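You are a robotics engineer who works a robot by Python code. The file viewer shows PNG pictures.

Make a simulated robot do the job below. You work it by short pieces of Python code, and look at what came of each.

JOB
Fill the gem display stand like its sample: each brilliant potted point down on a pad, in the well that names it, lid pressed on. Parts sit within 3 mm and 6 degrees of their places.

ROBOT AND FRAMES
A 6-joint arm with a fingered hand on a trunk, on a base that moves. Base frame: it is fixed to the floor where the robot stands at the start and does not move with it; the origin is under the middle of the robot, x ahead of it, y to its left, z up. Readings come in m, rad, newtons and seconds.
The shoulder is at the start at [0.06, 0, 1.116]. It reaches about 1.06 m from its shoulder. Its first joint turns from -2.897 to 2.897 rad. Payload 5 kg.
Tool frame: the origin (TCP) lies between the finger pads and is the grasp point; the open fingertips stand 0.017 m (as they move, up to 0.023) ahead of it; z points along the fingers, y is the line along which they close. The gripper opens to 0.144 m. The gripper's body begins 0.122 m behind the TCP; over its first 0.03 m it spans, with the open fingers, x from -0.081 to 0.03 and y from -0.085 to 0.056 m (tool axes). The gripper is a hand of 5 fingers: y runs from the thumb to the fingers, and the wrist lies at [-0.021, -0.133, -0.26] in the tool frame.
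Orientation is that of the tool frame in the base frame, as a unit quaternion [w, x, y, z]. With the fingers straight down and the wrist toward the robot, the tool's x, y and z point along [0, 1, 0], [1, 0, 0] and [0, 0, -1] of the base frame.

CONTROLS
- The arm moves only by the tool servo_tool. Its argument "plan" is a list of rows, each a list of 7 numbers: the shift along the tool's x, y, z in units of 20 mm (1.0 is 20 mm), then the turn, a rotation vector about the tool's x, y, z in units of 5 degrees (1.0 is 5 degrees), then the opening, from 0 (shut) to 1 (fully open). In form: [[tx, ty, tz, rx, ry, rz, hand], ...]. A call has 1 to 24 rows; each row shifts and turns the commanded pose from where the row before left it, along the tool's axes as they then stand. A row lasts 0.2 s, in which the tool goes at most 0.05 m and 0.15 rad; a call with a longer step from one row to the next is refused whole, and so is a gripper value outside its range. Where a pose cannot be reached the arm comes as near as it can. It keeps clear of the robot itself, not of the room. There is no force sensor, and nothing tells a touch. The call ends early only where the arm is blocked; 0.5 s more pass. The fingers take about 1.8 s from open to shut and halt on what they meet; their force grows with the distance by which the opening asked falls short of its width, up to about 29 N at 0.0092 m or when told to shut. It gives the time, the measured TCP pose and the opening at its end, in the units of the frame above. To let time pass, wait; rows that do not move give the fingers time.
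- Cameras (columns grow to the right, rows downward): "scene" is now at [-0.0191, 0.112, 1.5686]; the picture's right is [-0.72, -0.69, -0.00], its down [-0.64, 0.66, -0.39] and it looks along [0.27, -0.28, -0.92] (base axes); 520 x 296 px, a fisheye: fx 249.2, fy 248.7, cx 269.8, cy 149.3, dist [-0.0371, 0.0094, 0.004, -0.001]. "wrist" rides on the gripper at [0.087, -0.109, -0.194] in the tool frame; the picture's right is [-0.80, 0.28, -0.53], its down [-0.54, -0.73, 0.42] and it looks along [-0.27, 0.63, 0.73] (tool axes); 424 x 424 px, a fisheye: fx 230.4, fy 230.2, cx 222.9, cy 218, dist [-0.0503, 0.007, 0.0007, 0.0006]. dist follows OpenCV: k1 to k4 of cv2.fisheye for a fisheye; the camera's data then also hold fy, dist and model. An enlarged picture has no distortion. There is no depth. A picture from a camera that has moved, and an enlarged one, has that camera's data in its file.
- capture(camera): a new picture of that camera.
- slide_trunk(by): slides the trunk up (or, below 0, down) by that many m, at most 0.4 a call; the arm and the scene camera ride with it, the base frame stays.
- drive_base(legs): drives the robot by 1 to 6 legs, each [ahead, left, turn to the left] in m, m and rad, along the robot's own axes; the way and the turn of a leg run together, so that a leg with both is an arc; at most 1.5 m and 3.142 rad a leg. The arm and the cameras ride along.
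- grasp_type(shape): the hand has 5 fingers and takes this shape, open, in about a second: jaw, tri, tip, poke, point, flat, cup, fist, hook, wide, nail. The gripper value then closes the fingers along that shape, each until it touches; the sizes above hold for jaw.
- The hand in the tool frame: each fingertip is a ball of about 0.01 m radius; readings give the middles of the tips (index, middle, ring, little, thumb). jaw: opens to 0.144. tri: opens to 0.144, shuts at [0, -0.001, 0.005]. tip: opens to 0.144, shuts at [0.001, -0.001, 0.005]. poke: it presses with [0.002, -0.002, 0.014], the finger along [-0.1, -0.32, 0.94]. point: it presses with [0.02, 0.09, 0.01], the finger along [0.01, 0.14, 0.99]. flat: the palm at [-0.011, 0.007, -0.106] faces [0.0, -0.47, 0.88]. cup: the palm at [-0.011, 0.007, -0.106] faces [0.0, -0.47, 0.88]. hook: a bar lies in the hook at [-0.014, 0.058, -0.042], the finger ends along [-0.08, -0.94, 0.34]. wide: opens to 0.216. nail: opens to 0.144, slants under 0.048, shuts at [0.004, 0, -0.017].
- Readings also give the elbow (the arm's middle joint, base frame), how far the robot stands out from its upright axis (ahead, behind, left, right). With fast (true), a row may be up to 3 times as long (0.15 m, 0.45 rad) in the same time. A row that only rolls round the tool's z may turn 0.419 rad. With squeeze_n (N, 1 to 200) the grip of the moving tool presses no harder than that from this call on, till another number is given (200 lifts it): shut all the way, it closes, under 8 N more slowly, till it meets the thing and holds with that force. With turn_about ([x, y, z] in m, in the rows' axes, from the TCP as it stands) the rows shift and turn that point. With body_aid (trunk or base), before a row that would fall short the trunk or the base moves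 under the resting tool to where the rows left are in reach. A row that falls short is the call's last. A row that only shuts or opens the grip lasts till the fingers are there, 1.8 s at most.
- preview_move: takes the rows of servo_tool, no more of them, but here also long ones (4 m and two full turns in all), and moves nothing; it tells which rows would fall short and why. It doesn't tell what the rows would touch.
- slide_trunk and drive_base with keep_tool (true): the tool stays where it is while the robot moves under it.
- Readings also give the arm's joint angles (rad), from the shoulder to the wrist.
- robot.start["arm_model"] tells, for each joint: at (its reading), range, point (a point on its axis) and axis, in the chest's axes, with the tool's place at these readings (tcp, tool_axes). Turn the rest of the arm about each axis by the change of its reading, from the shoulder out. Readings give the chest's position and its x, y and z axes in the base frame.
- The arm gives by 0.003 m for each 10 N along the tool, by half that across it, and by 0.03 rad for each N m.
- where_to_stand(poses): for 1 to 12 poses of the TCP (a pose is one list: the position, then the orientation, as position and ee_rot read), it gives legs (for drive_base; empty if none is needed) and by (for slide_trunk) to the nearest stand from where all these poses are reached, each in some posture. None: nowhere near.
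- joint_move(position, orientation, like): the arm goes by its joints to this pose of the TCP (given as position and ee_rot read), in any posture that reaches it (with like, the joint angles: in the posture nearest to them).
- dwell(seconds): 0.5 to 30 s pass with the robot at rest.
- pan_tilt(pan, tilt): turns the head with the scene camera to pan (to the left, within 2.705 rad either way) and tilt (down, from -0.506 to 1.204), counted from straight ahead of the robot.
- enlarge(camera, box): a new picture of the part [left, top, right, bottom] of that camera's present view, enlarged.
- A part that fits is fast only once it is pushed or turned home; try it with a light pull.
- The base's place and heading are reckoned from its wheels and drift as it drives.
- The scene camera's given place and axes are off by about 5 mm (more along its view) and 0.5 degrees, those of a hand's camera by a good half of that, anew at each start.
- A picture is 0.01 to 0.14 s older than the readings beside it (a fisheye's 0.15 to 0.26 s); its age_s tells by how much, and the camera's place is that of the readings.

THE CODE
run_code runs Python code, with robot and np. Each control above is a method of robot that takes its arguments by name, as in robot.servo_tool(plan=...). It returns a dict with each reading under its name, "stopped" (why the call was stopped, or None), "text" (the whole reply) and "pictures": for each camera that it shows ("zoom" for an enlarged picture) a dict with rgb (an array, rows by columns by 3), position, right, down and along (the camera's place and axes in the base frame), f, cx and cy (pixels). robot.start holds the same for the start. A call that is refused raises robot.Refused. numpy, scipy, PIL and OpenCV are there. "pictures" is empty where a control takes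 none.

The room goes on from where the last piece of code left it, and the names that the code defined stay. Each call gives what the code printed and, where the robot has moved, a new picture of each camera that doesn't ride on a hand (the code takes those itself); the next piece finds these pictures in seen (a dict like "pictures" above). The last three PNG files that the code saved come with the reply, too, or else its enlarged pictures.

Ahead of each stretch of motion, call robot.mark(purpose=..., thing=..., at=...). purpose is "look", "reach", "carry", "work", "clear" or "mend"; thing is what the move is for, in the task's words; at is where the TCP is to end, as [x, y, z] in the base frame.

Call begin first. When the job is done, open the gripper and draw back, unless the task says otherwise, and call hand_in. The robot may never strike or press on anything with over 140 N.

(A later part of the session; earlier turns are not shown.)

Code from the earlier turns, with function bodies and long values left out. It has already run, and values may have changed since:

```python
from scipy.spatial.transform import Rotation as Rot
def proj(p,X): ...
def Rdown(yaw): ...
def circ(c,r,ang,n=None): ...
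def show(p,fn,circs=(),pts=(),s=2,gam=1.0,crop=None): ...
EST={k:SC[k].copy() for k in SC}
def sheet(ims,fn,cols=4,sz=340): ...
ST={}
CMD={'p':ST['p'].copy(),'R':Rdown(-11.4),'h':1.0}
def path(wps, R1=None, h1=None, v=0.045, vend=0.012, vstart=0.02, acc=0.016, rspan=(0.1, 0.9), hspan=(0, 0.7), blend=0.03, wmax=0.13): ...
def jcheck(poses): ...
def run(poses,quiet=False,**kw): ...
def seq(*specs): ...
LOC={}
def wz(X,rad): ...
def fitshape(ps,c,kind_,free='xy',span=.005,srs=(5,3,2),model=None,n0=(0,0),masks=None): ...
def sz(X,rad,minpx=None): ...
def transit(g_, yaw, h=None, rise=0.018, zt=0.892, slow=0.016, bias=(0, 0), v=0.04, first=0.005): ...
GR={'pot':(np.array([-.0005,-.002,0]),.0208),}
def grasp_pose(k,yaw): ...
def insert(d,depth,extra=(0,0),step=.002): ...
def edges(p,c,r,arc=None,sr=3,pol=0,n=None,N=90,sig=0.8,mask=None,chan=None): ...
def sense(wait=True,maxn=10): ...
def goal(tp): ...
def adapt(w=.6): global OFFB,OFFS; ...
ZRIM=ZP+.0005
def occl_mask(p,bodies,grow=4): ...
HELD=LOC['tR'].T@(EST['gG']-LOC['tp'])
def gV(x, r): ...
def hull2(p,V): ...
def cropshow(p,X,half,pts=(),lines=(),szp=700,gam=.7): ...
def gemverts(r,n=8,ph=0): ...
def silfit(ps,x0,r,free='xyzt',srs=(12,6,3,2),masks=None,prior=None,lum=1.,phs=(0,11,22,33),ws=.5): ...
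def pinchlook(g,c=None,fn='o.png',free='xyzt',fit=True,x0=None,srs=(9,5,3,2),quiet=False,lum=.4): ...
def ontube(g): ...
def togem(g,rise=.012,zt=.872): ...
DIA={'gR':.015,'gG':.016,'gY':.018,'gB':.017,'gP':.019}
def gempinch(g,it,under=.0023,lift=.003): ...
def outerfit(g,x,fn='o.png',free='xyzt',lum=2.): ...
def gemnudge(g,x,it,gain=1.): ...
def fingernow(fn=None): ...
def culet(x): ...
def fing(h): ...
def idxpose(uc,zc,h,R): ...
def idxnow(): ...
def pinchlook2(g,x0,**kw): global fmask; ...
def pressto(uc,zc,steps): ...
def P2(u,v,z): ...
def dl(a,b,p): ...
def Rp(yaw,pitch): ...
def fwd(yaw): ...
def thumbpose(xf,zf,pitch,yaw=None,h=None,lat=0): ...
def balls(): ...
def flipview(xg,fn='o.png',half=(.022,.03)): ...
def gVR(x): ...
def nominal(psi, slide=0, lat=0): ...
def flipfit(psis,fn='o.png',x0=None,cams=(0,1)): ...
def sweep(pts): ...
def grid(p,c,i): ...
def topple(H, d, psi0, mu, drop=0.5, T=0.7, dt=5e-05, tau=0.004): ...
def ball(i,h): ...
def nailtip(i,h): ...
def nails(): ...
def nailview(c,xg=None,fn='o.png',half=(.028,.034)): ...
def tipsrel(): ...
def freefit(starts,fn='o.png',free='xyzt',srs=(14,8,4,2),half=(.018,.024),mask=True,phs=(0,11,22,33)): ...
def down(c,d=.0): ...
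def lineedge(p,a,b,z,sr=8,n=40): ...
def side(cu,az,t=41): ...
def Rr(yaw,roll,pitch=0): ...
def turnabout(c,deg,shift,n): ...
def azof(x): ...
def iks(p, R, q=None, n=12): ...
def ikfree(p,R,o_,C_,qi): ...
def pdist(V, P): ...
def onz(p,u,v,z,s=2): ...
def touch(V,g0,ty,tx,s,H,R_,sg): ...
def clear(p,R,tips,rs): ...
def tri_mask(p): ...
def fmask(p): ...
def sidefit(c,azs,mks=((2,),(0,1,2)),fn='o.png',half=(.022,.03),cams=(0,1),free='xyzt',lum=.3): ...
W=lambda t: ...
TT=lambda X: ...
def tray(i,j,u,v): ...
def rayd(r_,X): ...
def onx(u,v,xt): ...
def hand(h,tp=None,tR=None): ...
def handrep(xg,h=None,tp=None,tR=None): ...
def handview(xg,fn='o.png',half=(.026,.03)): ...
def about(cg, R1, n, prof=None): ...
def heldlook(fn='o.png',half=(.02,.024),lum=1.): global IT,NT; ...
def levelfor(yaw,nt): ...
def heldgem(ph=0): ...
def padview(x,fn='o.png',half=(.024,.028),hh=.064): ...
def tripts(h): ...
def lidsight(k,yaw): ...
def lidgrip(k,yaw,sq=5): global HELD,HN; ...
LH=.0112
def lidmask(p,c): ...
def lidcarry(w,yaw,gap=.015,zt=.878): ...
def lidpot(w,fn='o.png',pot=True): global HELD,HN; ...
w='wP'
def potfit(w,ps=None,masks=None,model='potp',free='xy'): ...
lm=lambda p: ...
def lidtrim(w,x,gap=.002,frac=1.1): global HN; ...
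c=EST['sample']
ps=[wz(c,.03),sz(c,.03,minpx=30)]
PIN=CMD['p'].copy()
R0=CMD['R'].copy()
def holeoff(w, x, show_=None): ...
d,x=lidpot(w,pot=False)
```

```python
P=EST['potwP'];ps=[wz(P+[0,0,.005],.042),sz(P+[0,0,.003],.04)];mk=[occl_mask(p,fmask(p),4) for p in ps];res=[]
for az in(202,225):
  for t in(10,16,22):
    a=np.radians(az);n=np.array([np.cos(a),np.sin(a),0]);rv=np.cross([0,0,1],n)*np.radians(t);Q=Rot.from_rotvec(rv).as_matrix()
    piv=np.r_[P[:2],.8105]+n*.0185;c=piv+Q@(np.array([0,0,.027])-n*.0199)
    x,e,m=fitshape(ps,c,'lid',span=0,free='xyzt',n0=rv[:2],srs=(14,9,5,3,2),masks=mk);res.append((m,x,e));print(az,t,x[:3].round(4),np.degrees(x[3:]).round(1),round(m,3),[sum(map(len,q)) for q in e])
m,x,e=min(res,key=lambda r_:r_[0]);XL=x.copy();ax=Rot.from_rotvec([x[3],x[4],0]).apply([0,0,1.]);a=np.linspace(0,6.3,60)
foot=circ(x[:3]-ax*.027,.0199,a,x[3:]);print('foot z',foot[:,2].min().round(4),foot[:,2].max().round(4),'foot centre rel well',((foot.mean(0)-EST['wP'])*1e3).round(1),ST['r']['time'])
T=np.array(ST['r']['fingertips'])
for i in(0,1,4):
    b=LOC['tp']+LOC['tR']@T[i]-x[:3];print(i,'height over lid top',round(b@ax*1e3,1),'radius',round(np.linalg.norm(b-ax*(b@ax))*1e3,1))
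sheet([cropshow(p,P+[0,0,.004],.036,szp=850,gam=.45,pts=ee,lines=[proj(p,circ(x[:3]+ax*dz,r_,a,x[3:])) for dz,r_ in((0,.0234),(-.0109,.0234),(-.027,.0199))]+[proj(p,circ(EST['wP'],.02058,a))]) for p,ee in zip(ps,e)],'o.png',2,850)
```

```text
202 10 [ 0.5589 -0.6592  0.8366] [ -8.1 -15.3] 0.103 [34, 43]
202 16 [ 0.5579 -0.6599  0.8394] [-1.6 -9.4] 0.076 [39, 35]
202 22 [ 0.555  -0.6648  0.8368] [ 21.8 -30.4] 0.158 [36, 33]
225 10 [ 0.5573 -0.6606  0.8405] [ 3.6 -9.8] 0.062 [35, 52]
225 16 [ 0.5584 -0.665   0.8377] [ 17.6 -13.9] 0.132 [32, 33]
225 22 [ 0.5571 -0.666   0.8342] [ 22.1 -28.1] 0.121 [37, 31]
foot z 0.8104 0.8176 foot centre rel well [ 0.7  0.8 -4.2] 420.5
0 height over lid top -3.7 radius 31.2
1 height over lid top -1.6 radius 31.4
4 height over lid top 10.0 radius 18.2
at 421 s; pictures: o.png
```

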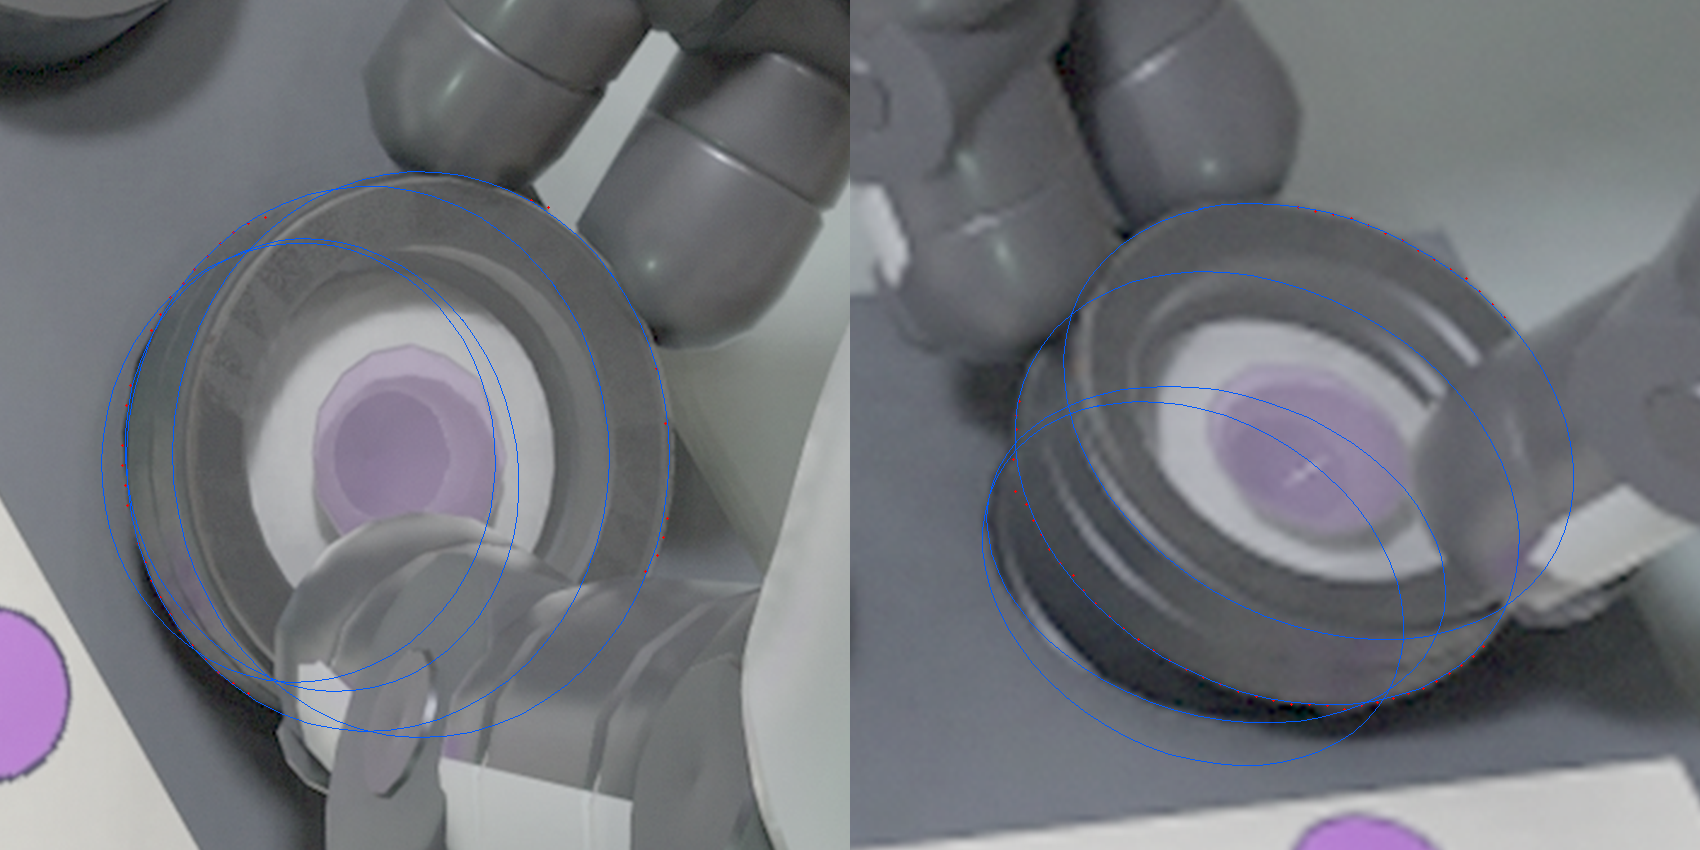

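```python
robot.mark(purpose='mend',thing='pot',at=(LOC['tp']+[.006,.002,-.003]).tolist())
piv=foot[np.argmin(foot[:,2])];rv=-np.r_[XL[3:5],0];off=LOC['tp']-CMD['p'];p0=LOC['tp'].copy();R0=CMD['R'].copy();pp=[]
for s in(.12,.32,.56,.8,.95,1):
    Q=Rot.from_rotvec(rv*s).as_matrix();pp.append((piv+Q@(p0-piv)+np.array([-.0006,-.0005,.0008])*s-off,Q@R0,0.))
jcheck(pp);run(pp,squeeze_n=3);sense()
def lidstate(w,x0,fn='o.png',mask=True):
    P=EST['pot'+w];ps=[wz(P+[0,0,.003],.04),sz(P+[0,0,.002],.04)];mk=[occl_mask(p,fmask(p),4) for p in ps] if mask else None
    x,e,m=fitshape(ps,x0[:3],'lid',span=0,free='xyzt',n0=x0[3:5],srs=(9,5,3,2),masks=mk);ax=Rot.from_rotvec([x[3],x[4],0]).apply([0,0,1.]);a=np.linspace(0,6.3,60)
    print(w,'lid top',x[:3].round(4),'rel well',((x[:2]-EST[w][:2])*1e3).round(2),'tilt',np.degrees(x[3:]).round(1),round(m,3),[sum(map(len,q)) for q in e])
    T=np.array(ST['r']['fingertips']);o=[]
    for i in(0,1,4):
        b=LOC['tp']+LOC['tR']@T[i]-x[:3];o.append((round(float(b@ax*1e3),1),round(float(np.linalg.norm(b-ax*(b@ax))*1e3),1)))
    print('  tips (over top, radius)',o)
    if fn:sheet([cropshow(p,P+[0,0,.002],.036,szp=800,gam=.45,pts=ee,lines=[proj(p,circ(x[:3]+ax*dz,r_,a,x[3:])) for dz,r_ in((0,.0234),(-.0109,.0234))]) for p,ee in zip(ps,e)],fn,2,800)
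    return x
x=lidstate('wP',np.r_[EST['wP'][:2],.8377,0,0])
```

```text
ik err 0.0 min|J6| 1.05 max step 0.07 end [ 0.53  0.14  0.    1.94  0.19  1.06 -1.68]
t 422.2 pos [ 0.5685 -0.6587  0.8468] err mm [1.6 1.7 4.7] rot err deg [-0.01  0.07 -0.21] w 0.0283 J [0.527, 0.133, 0.0, 1.934, 0.185, 1.068, -1.669] chest z 0.9458
  tips [[0.012, 0.0257, 0.006], [-0.012, 0.0234, 0.0052], [-0.0358, -0.0078, -0.087], [-0.0518, -0.0101, -0.0945], [0.001, -0.025, 0.0041]]
scene lm {'dR': 0.07, 'dY': 0.01, 'dG': 0.0, 'dB': 0.19, 'dP': 0.16, 'lid1': 0.05, 'lid2': 0.02, 'lid3': 0.04}
true-read mm [-0.83  0.18 -0.65] true-cmd mm [0.78 1.81 3.9 ] rot true-cmd [ 0.03 -0.15 -0.3 ] true [ 0.56767 -0.65862  0.84605]
wP lid top [ 0.5603 -0.6602  0.8379] rel well [-1.22 -0.52] tilt [ 0.6 -1.1] 0.046 [40, 49]
  tips (over top, radius) [(-4.3, 32.8), (-2.3, 32.1), (9.9, 17.7)]
at 423 s; pictures: scene, o.png
```

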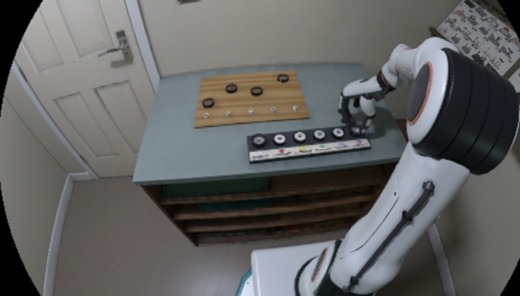

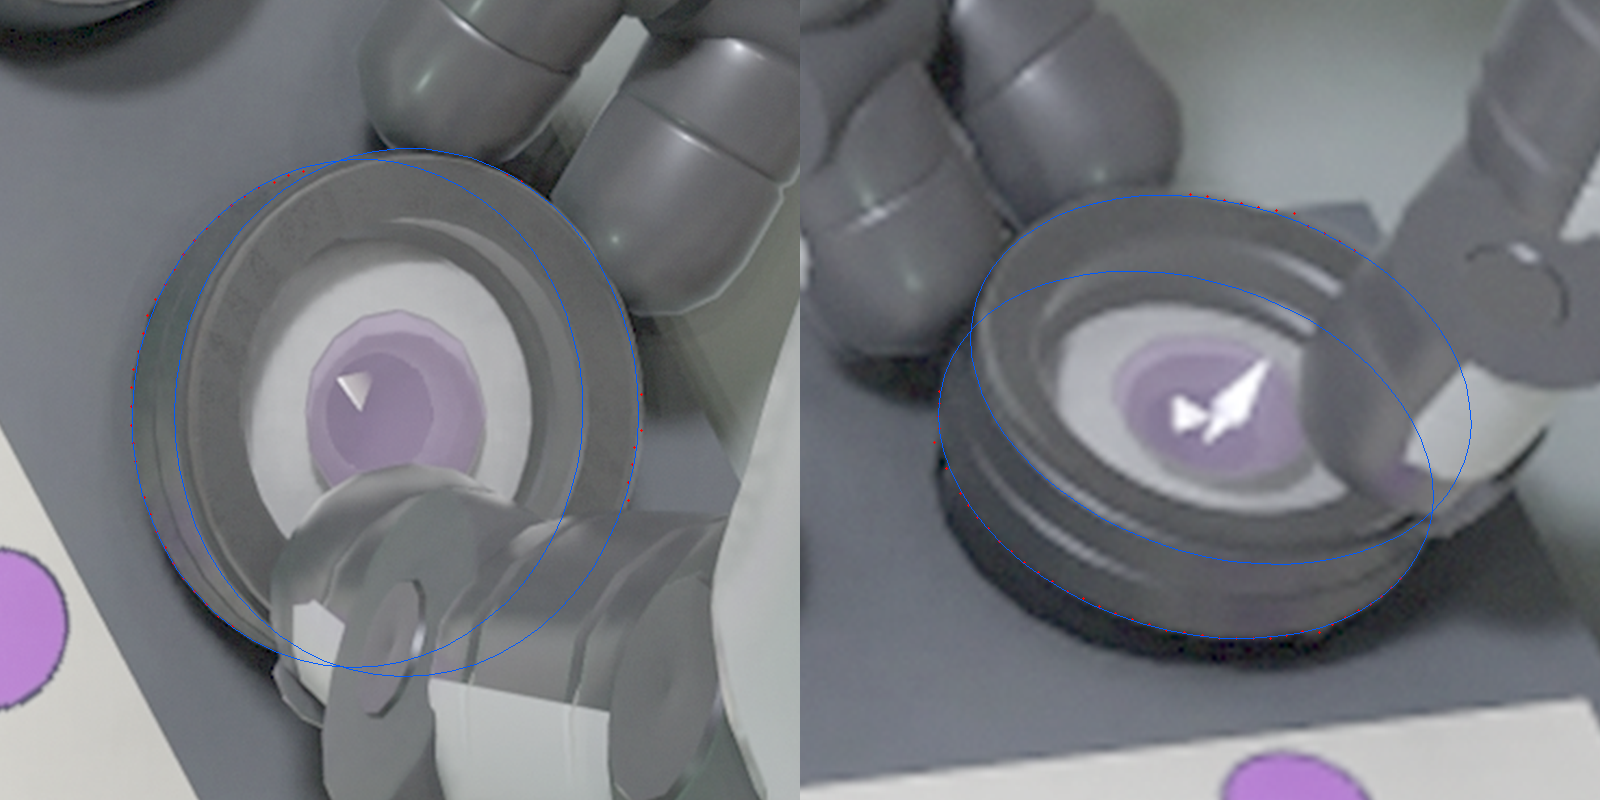

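```python
robot.mark(purpose='clear',thing='lid',at=(LOC['tp']+[0,0,.022]).tolist())
p0=CMD['p'].copy();R0=CMD['R'].copy();fy=-fwd(22)
pp=[(p0+fy*.0018+[0,0,.0008],R0,.225),(p0+fy*.0036+[0,0,.0028],R0,.25),(p0+fy*.005+[0,0,.006],R0,.275),(p0+fy*.005+[0,0,.012],R0,.33)]
sv=dict(CMD);CMD['p'],CMD['R'],CMD['h']=pp[-1];pp+=path([p0+fy*.008+[0,0,.03]],R1=Rdown(22),h1=.42,v=.008,vstart=.007,vend=.005,rspan=(.2,1),hspan=(0,1));CMD.update(sv)
run(pp);sense()
x=lidstate('wP',np.r_[EST['wP'][:2],.8377,0,0],fn='a.png');LID={'wP':x.copy()}
def gemunder(g,xl,fn='o.png'):
    w='w'+g[1];r=DIA[g]/2;c=np.r_[xl[:2],.8303+{'R':.0019,'G':.0027,'B':.0031,'Y':.0035,'P':.004}[g[1]]];p=wz(c,.013);mk=[occl_mask(p,fmask(p),3)]
    x,E,m=silfit([p],np.r_[c,0,0,0,r],r,free='xyt',masks=mk,srs=(12,6,3,2),lum=.5)
    print(g,'rel lid',((x[:2]-xl[:2])*1e3).round(2),'tilt',np.degrees(x[3:5]).round(1),'=',np.degrees(np.hypot(*x[3:5])).round(1),'m',round(m,3),len(E[0]))
    if fn:cropshow(p,x[:3],.014,pts=[E[0]],lines=[np.vstack([hull2(p,gV(x,x[6]))[0]]*2)],szp=700).save(fn)
    return x
xx=gemunder('gP',x)
```

```text
t 424.6 pos [ 0.5739 -0.6562  0.8756] err mm [-0.4  1.2  3.5] rot err deg [ 0.13 -0.22  0.17] w 0.0599 J [0.641, 0.093, 0.0, 1.972, 0.442, 1.152, -1.946] chest z 0.9458
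  tips [[0.0122, 0.0399, 0.0066], [-0.0114, 0.0414, 0.006], [-0.0348, -0.0095, -0.0784], [-0.0525, -0.0103, -0.0885], [-0.0002, -0.042, 0.0044]]
scene lm {'dR': 0.12, 'dY': 0.04, 'dG': 0.06, 'dB': 0.13, 'dP': 0.08, 'lid1': 0.13, 'lid2': 0.09, 'lid3': 0.08}
true-read mm [ 0.94  0.11 -1.35] true-cmd mm [0.63 1.33 2.  ] rot true-cmd [ 0.06 -0.11  0.11] true [ 0.57494 -0.65609  0.87415]
wP lid top [ 0.5622 -0.6594  0.8377] rel well [0.7  0.29] tilt [ 0.  -0.3] 0.05 [67, 69]
  tips (over top, radius) [(29.7, 54.0), (30.3, 56.1), (32.1, 28.9)]
gP rel lid [-0.71 -0.09] tilt [-0.  1.] = 1.0 m 0.032 96
at 425 s; pictures: scene, a.png, o.png
```

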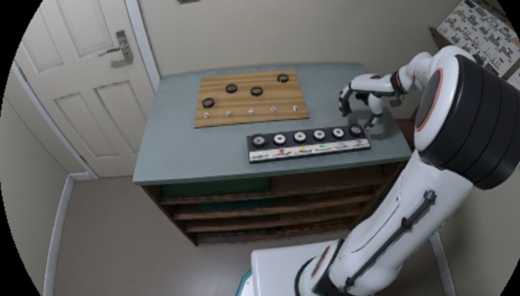

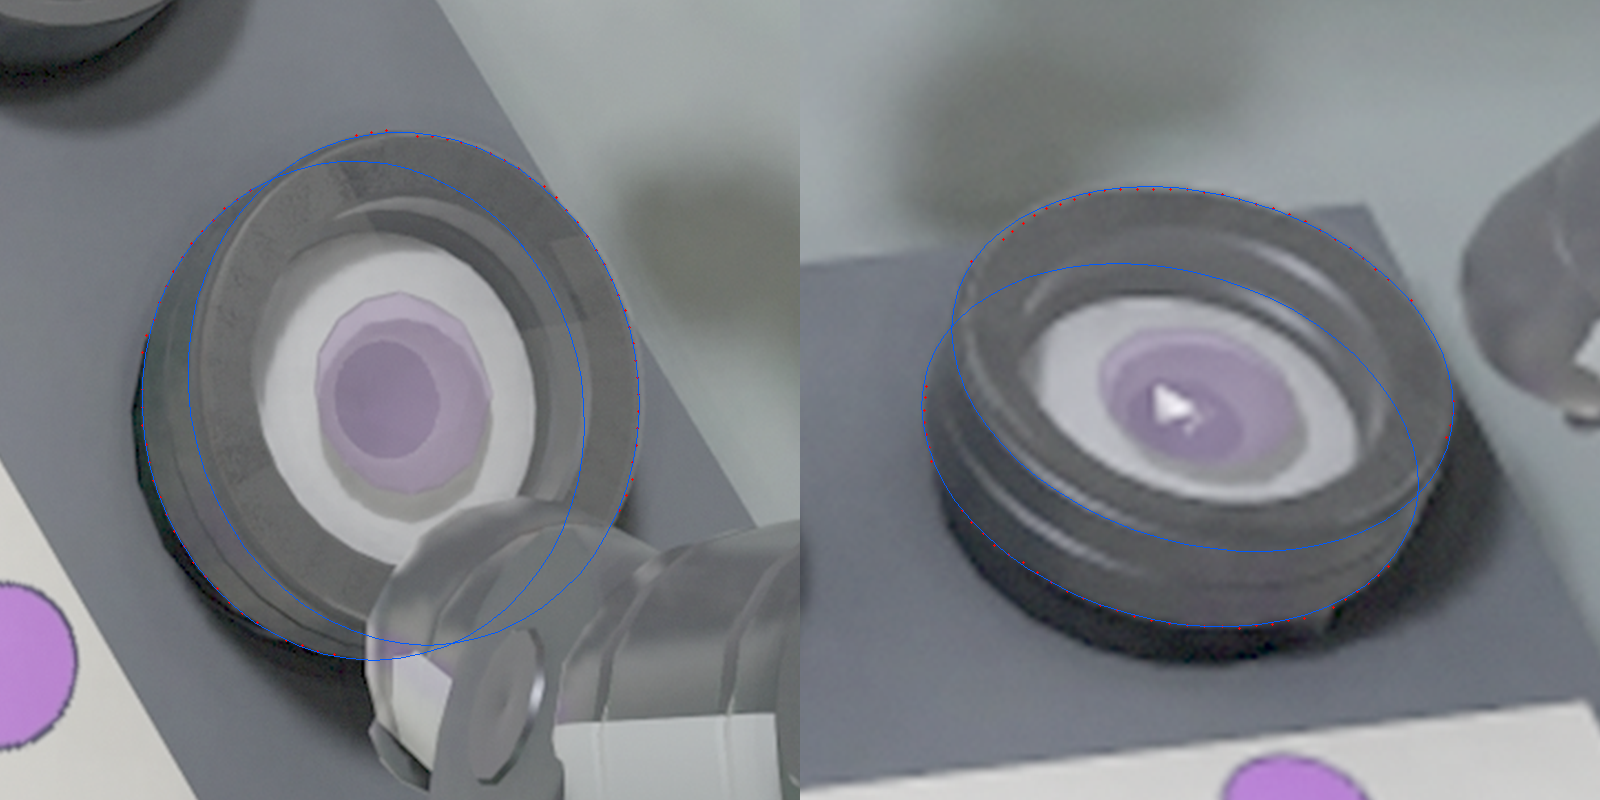

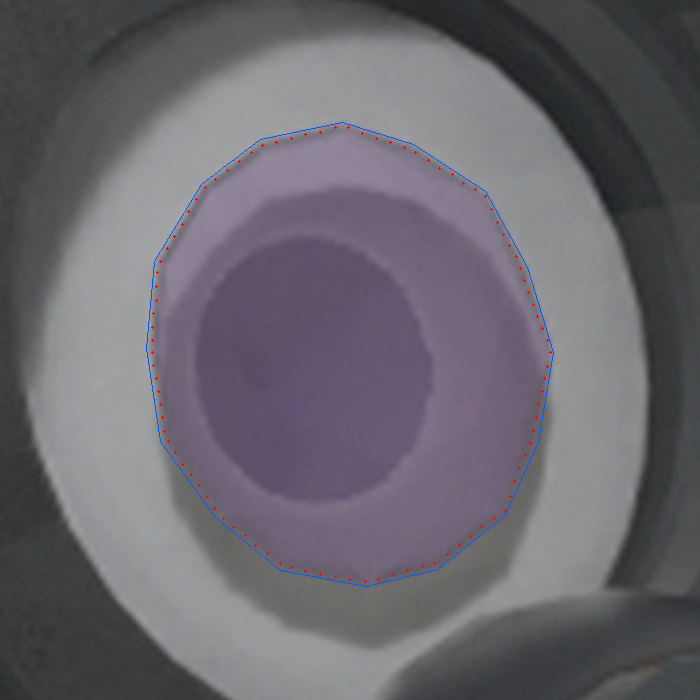

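```python
xl=LID['wP'];RL=Rdown(22);tg=np.r_[xl[:2],.8385]-RL@np.array([.0005,.0002,0]);robot.mark(purpose='reach',thing='lid',at=tg.tolist())
off=np.array([.0004,.0017,.0016]);g_=tg-off
pp=seq(([np.r_[g_[:2],.862],g_+[0,0,.016]],dict(v=.008,vstart=.006,vend=.005,acc=.002,blend=.008)),([g_],dict(h1=.37,hspan=(.3,1),v=.0048,vstart=.0048,vend=.0025,acc=.001)))
run(pp);sense();print('hand off',((LOC['tp']-tg)*1e3).round(2));x=lidstate('wP',xl)
```

```text
t 427.1 pos [ 0.562  -0.6603  0.8392] err mm [0.2 1.3 2.3] rot err deg [ 0.09 -0.06  0.33] w 0.0539 J [0.668, 0.122, 0.0, 2.03, 0.497, 1.094, -2.021] chest z 0.9459
  tips [[0.0116, 0.0359, 0.0069], [-0.0118, 0.0372, 0.0046], [-0.0348, -0.0095, -0.0784], [-0.0523, -0.0119, -0.0883], [-0.0002, -0.0383, 0.0036]]
scene lm {'dR': 0.11, 'dY': 0.04, 'dG': 0.06, 'dB': 0.12, 'dP': 0.08, 'lid1': 0.15, 'lid2': 0.09, 'lid3': 0.08}
true-read mm [-0.35  0.25 -0.34] true-cmd mm [0.11 1.55 2.06] rot true-cmd [-0.01 -0.09  0.1 ] true [ 0.56195 -0.66005  0.83896]
hand off [-0.29 -0.15  0.46]
wP lid top [ 0.5623 -0.6594  0.8377] rel well [0.8  0.25] tilt [-0.2 -0.1] 0.057 [63, 74]
  tips (over top, radius) [(-5.5, 37.0), (-3.3, 38.6), (-2.4, 38.9)]
at 428 s; pictures: scene, o.png
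```

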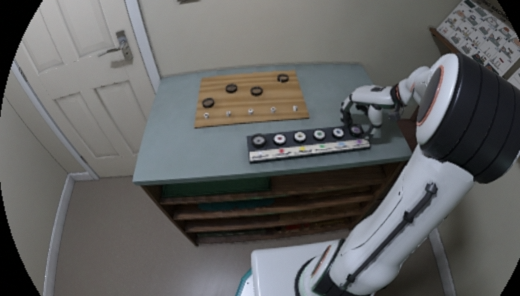

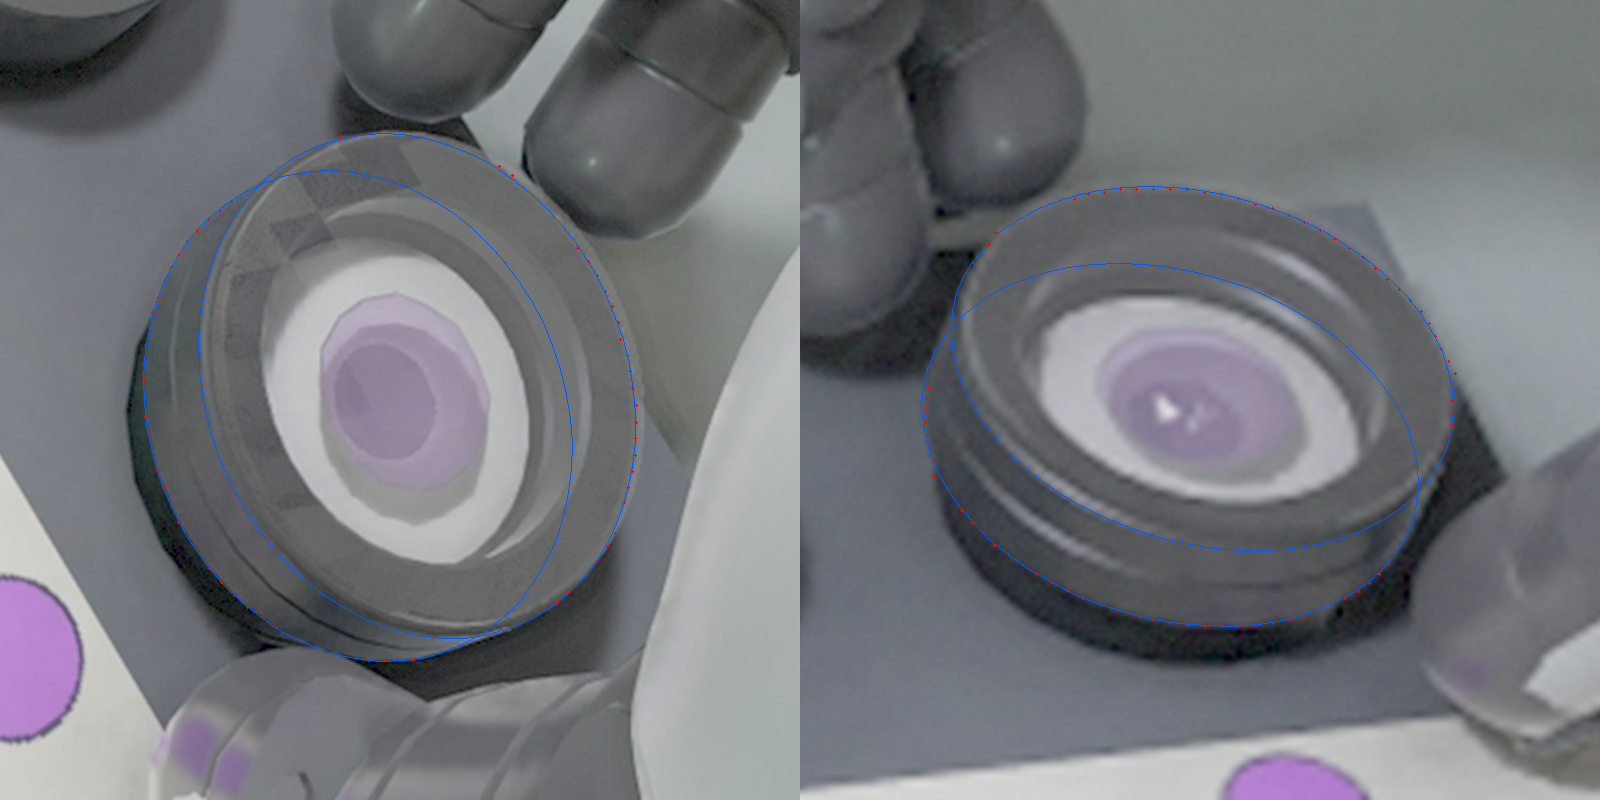

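```python
g0_=holeoff('wP',x)
robot.mark(purpose='work',thing='lid',at=(LOC['tp']+[0,0,.003]).tolist())
p0=CMD['p'].copy();run([(p0,RL,.34),(p0,RL,.31),(p0,RL,0.)],squeeze_n=3,quiet=True)
run([(p0+[0,0,z_],RL,0.) for z_ in(.001,.0022,.003)]);sense()
x=lidstate('wP',x+[0,0,.003,0,0]);g2=holeoff('wP',x)
```

```text
pad top under lid top 7.99 pad z 0.8297 side 0.31 0.026 90
t 430.4 pos [ 0.5614 -0.6598  0.8414] err mm [-0.4  1.8  1.5] rot err deg [ 0.1  -0.06  0.27] w 0.0407 J [0.667, 0.119, 0.0, 2.028, 0.492, 1.1, -2.016] chest z 0.9458
  tips [[0.0128, 0.0306, 0.0059], [-0.0119, 0.0305, 0.0049], [-0.0345, -0.0088, -0.0856], [-0.0521, -0.0097, -0.0939], [0.0, -0.0321, 0.0045]]
scene lm {'dR': 0.11, 'dY': 0.04, 'dG': 0.06, 'dB': 0.12, 'dP': 0.08, 'lid1': 0.15, 'lid2': 0.08, 'lid3': 0.08}
true-read mm [ 0.68  0.07 -0.18] true-cmd mm [0.24 2.27 1.52] rot true-cmd [ 0.03 -0.11  0.12] true [ 0.56208 -0.65933  0.84142]
wP lid top [ 0.562  -0.6586  0.8402] rel well [0.49 1.02] tilt [-2.2 -0.3] 0.064 [45, 58]
  tips (over top, radius) [(-3.8, 32.8), (-3.8, 32.8), (-3.7, 32.3)]
pad top under lid top 7.84 pad z 0.8324 side 0.66 0.045 89
at 431 s; pictures: scene, o.png
```

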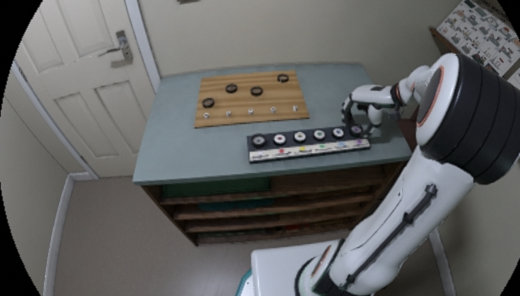

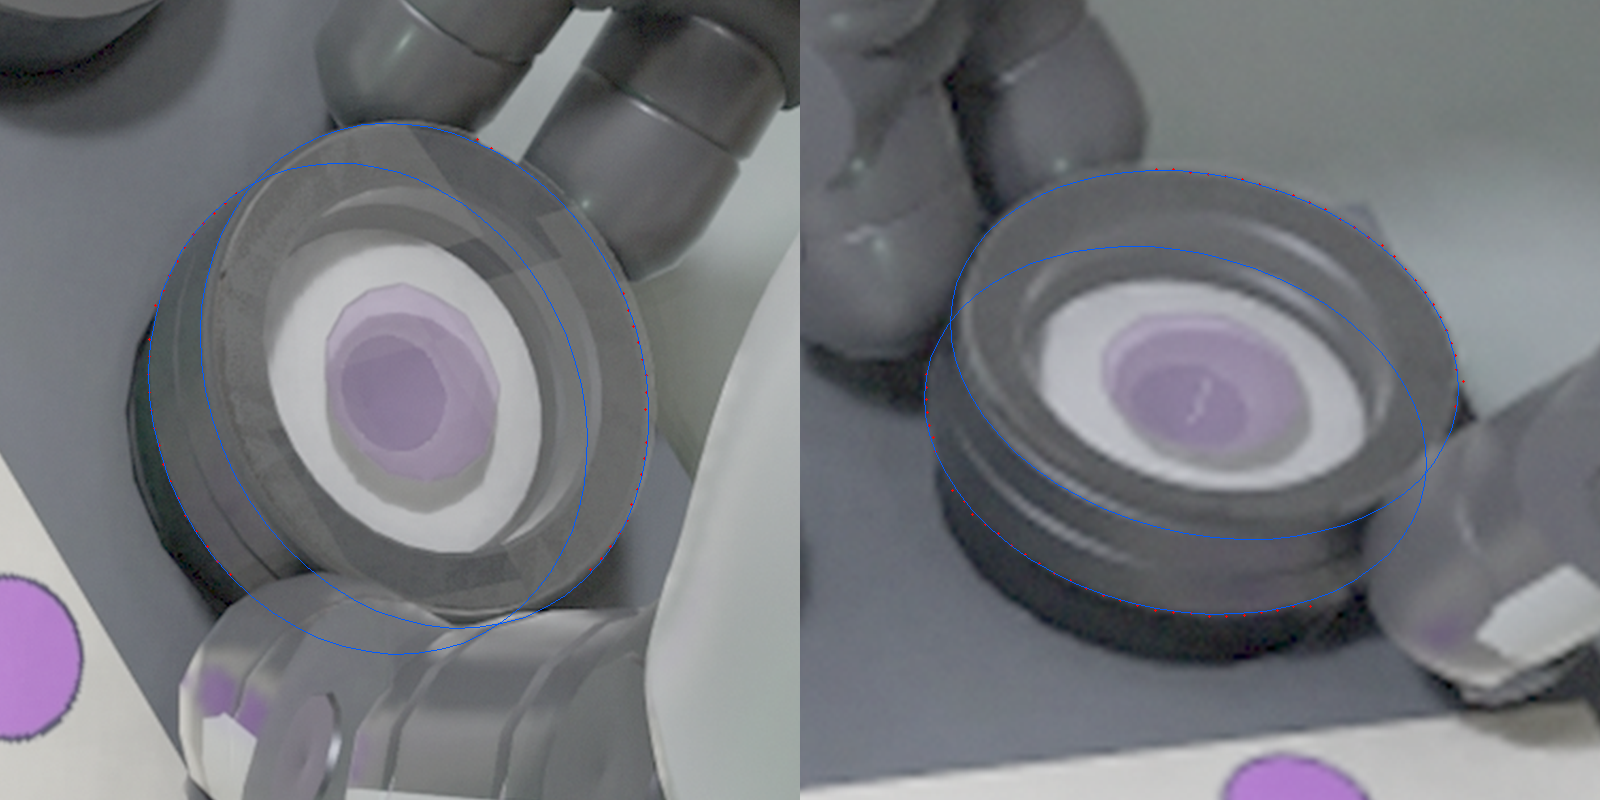

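```python
def setback(p_seat,R,shift=(0,0)):
    q=p_seat+[shift[0],shift[1],0]
    run([((CMD['p']+q)/2,R,0.),(q,R,0.),(q-[0,0,.0007],R,0.)],quiet=True)
    robot.mark(purpose='clear',thing='lid',at=(q+[0,0,.025]).tolist())
    run([(q-[0,0,.0004],R,.31),(q,R,.35),(q+[0,0,.002],R,.39)],quiet=True)
def tolid(k,yaw=22):
    tg=grasp_pose(k,yaw);hv=goal(tg)+[0,0,.016];p0=CMD['p'].copy();u=(hv-p0)*[1,1,0];u/=np.linalg.norm(u)
    robot.mark(purpose='reach',thing='lid',at=tg.tolist())
    pp=seq(([np.r_[p0[:2],max(p0[2]+.002,.858)]],dict(h1=.42,v=.008,vstart=.004,vend=.008,acc=.002)),
           ([np.r_[(p0+u*.015)[:2],.876],np.r_[(hv-u*.012)[:2],.874],hv+[0,0,.012]],dict(R1=Rdown(yaw),v=.04,vstart=.012,vend=.009,acc=.009,blend=.03)),([hv],dict(v=.007,vstart=.007,vend=.004,acc=.002)))
    jcheck(pp);print(len(pp));run(pp);lidsight(k,yaw)
GR['lid']=(np.array([.0003,-.0002,0]),.0168)
setback(p0,RL,(-.0003,-.0006));k='lid5';tolid(k)
```

```text
ik err 0.0 min|J6| 0.98 max step 0.13 end [ 0.12  0.74  0.    1.12  0.29  0.98 -1.24]
20
t 438.0 pos [ 0.9139 -0.5273  0.8443] err mm [0.9 2.8 3.8] rot err deg [0.16 0.03 0.17] w 0.0601 J [0.115, 0.74, 0.0, 1.11, 0.284, 0.99, -1.241] chest z 0.9456
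  tips [[0.012, 0.0408, 0.0053], [-0.0114, 0.0398, 0.0053], [-0.0361, -0.0105, -0.0788], [-0.0521, -0.0121, -0.0874], [-0.0003, -0.0409, 0.0037]]
scene lm {'dR': 0.06, 'dY': 0.01, 'dG': 0.04, 'lid1': 0.02, 'lid2': 0.03, 'lid3': 0.01}
true-read mm [ 0.08 -0.69 -0.71] true-cmd mm [1.   2.07 3.06] rot true-cmd [ 0.02 -0.06  0.14] true [ 0.91398 -0.52799  0.84359]
lid5 moved [-0.04 -0.14  0.  ] 0.049 [77, 70] hand off [ 0.3 -0.4 17.2]
at 439 s; pictures: scene, o.png
```

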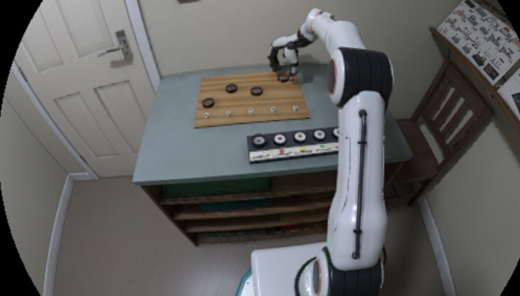

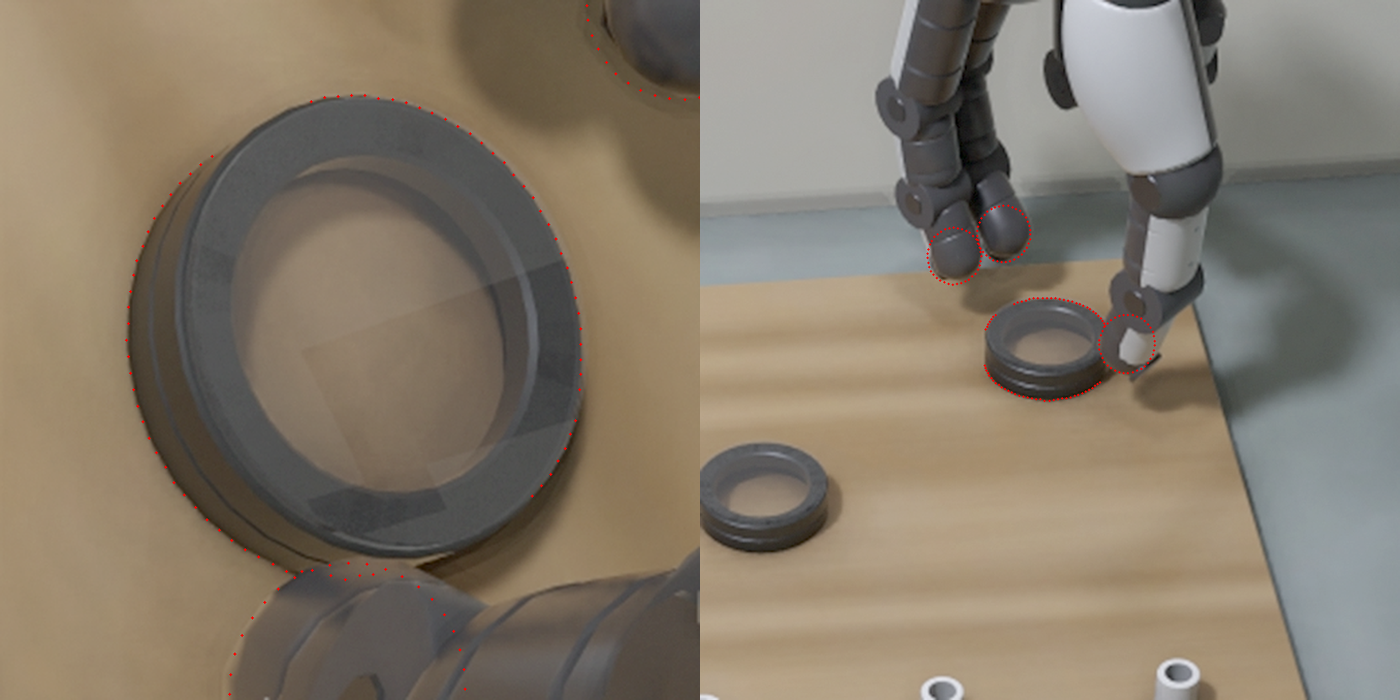

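```python
lidgrip(k,22,sq=4)
```

```text
t 441.3 pos [ 0.9136 -0.5278  0.8269] err mm [1.  2.  3.6] rot err deg [0.16 0.03 0.17] w 0.0413 J [0.115, 0.75, 0.0, 1.134, 0.312, 0.953, -1.255] chest z 0.9456
  tips [[0.0121, 0.0314, 0.0054], [-0.0112, 0.0302, 0.0048], [-0.0349, -0.0092, -0.081], [-0.0525, -0.0114, -0.0903], [0.0009, -0.0324, 0.0047]]
scene lm {'dR': 0.06, 'dY': 0.02, 'dG': 0.03, 'lid1': 0.03, 'lid2': 0.02, 'lid3': 0.01}
true-read mm [ 0.22  0.35 -0.1 ] true-cmd mm [1.18 2.32 3.52] rot true-cmd [ 0.01 -0.1   0.16] true [ 0.91382 -0.52745  0.8268 ]
lid5 shift [0.36 0.05 0.  ] 0.08 in tool [ 0.05 -0.11  5.8 ] free fit [ 0.2  -0.05 -0.32] [-0.2  0.1] 0.043 TCP over board 17.3
at 441 s; pictures: scene, o.png
```

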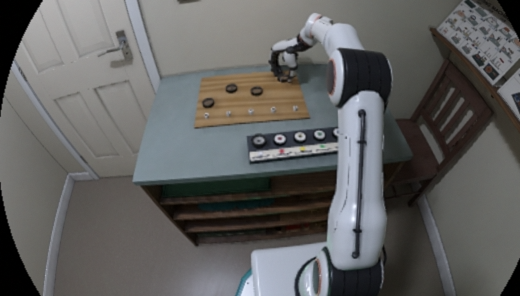

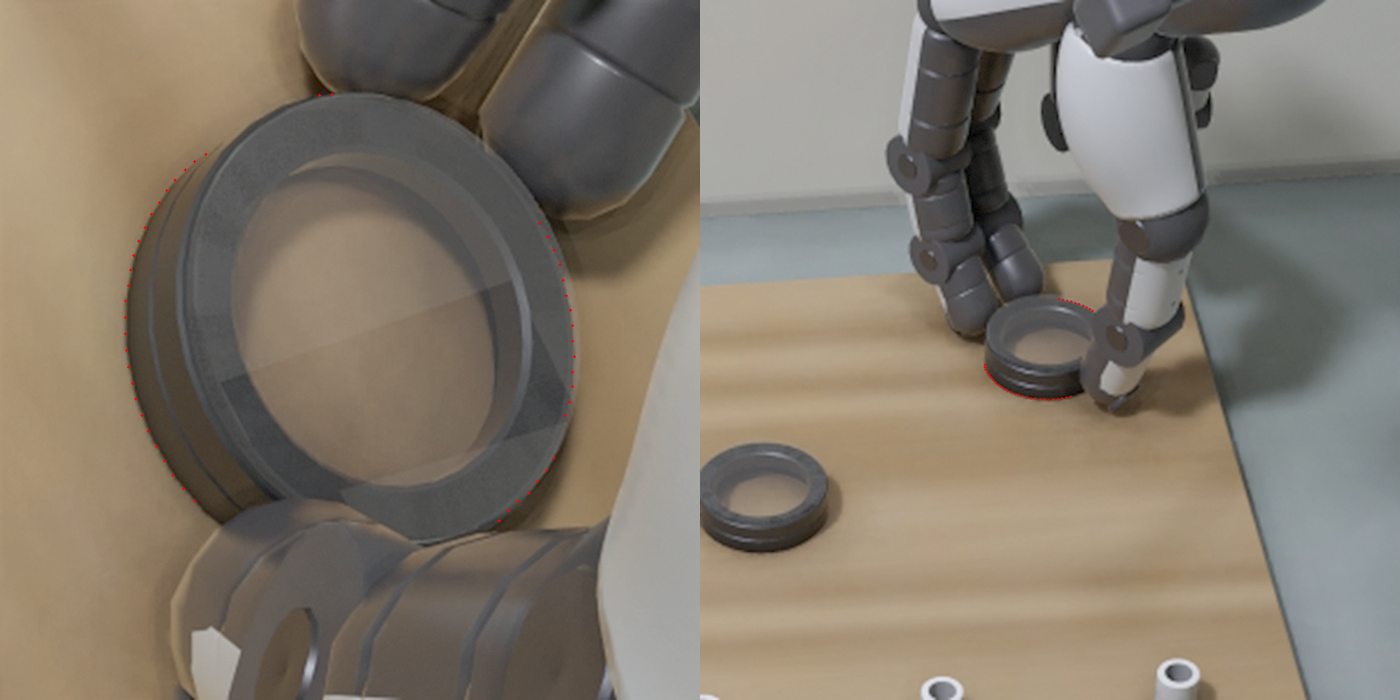

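```python
def lidcarry(w,yaw,gap=.0035,zt=.878):
    tg=np.r_[EST['pot'+w][:2],ZRIM+gap+LH]-Rdown(yaw)@HELD
    robot.mark(purpose='carry',thing='lid',at=(tg-[0,0,gap+.006]).tolist())
    pp=transit(goal(tg),yaw,rise=.016,zt=zt,slow=.013,first=.004);jcheck(pp);print(len(pp),'rows');run(pp);sense();adapt()
w='wB';lidcarry(w,22);d,x=lidpot(w,pot=False)
xp,e,ps=potfit('wG')
```

```text
ik err 0.0 min|J6| 0.95 max step 0.15 end [ 0.56  0.    0.    2.14  0.52  1.02 -1.9 ]
19 rows
t 445.4 pos [ 0.5712 -0.5971  0.8536] err mm [-0.4  2.   2.2] rot err deg [0.16 0.03 0.02] w 0.0424 J [0.55, 0.002, 0.0, 2.131, 0.517, 1.028, -1.888] chest z 0.9453
  tips [[0.013, 0.0306, 0.0045], [-0.0112, 0.0302, 0.0048], [-0.0363, -0.008, -0.0885], [-0.053, -0.0095, -0.0955], [0.0009, -0.0324, 0.0047]]
scene lm {'dR': 0.13, 'dY': 0.04, 'dG': 0.07, 'dB': 0.11, 'dP': 0.08, 'lid1': 0.04, 'lid2': 0.04, 'lid3': 0.04}
true-read mm [ 0.7   0.31 -0.47] true-cmd mm [0.16 2.2  2.06] rot true-cmd [ 0.24 -0.01 -0.06] true [ 0.5718  -0.59689  0.85343]
lid in tool [0.29 0.63 5.44] tilt [2.4 0.1] m 0.045 [45, 55] | bottom to rim [0.72 1.07 4.5 ]
wG pot [-0.11 -0.06  0.  ] rel well [0.77 0.69] 0.088 [71, 78]
at 446 s; pictures: scene, o.png
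```

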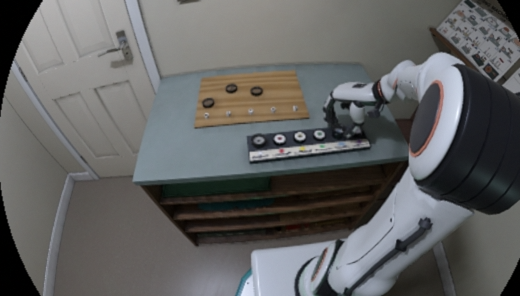

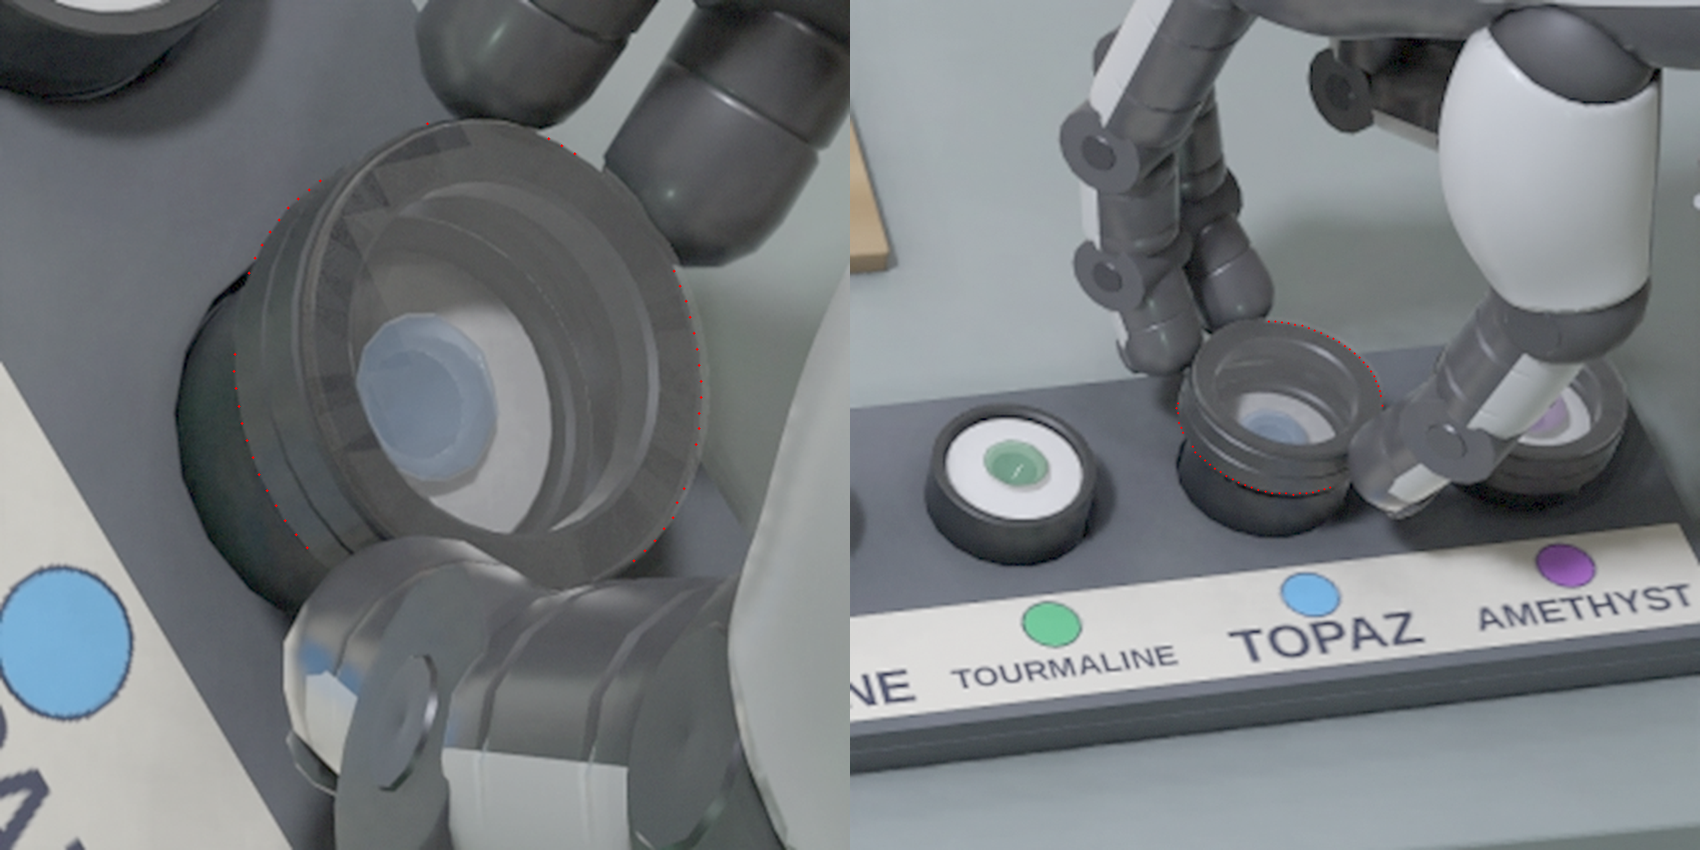

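```python
EST['potwG']=(EST['potwG']+xp[:3])/2
lidtrim(w,x,gap=.0015,frac=.9);d,x=lidpot(w,pot=False)
```

```text
scene lm {'dR': 0.11, 'dY': 0.03, 'dG': 0.06, 'dB': 0.11, 'dP': 0.06, 'lid1': 0.05, 'lid2': 0.03, 'lid3': 0.03}
true-read mm [ 0.13 -0.45 -1.24] true-cmd mm [1.23 1.28 1.67] rot true-cmd [ 0.22 -0.01 -0.08] true [ 0.57213 -0.59825  0.85006]
lid in tool [0.32 0.61 5.43] tilt [ 0.4 -0. ] m 0.042 [48, 55] | bottom to rim [ 1.05 -0.88  1.11]
at 448 s; pictures: scene, o.png
```

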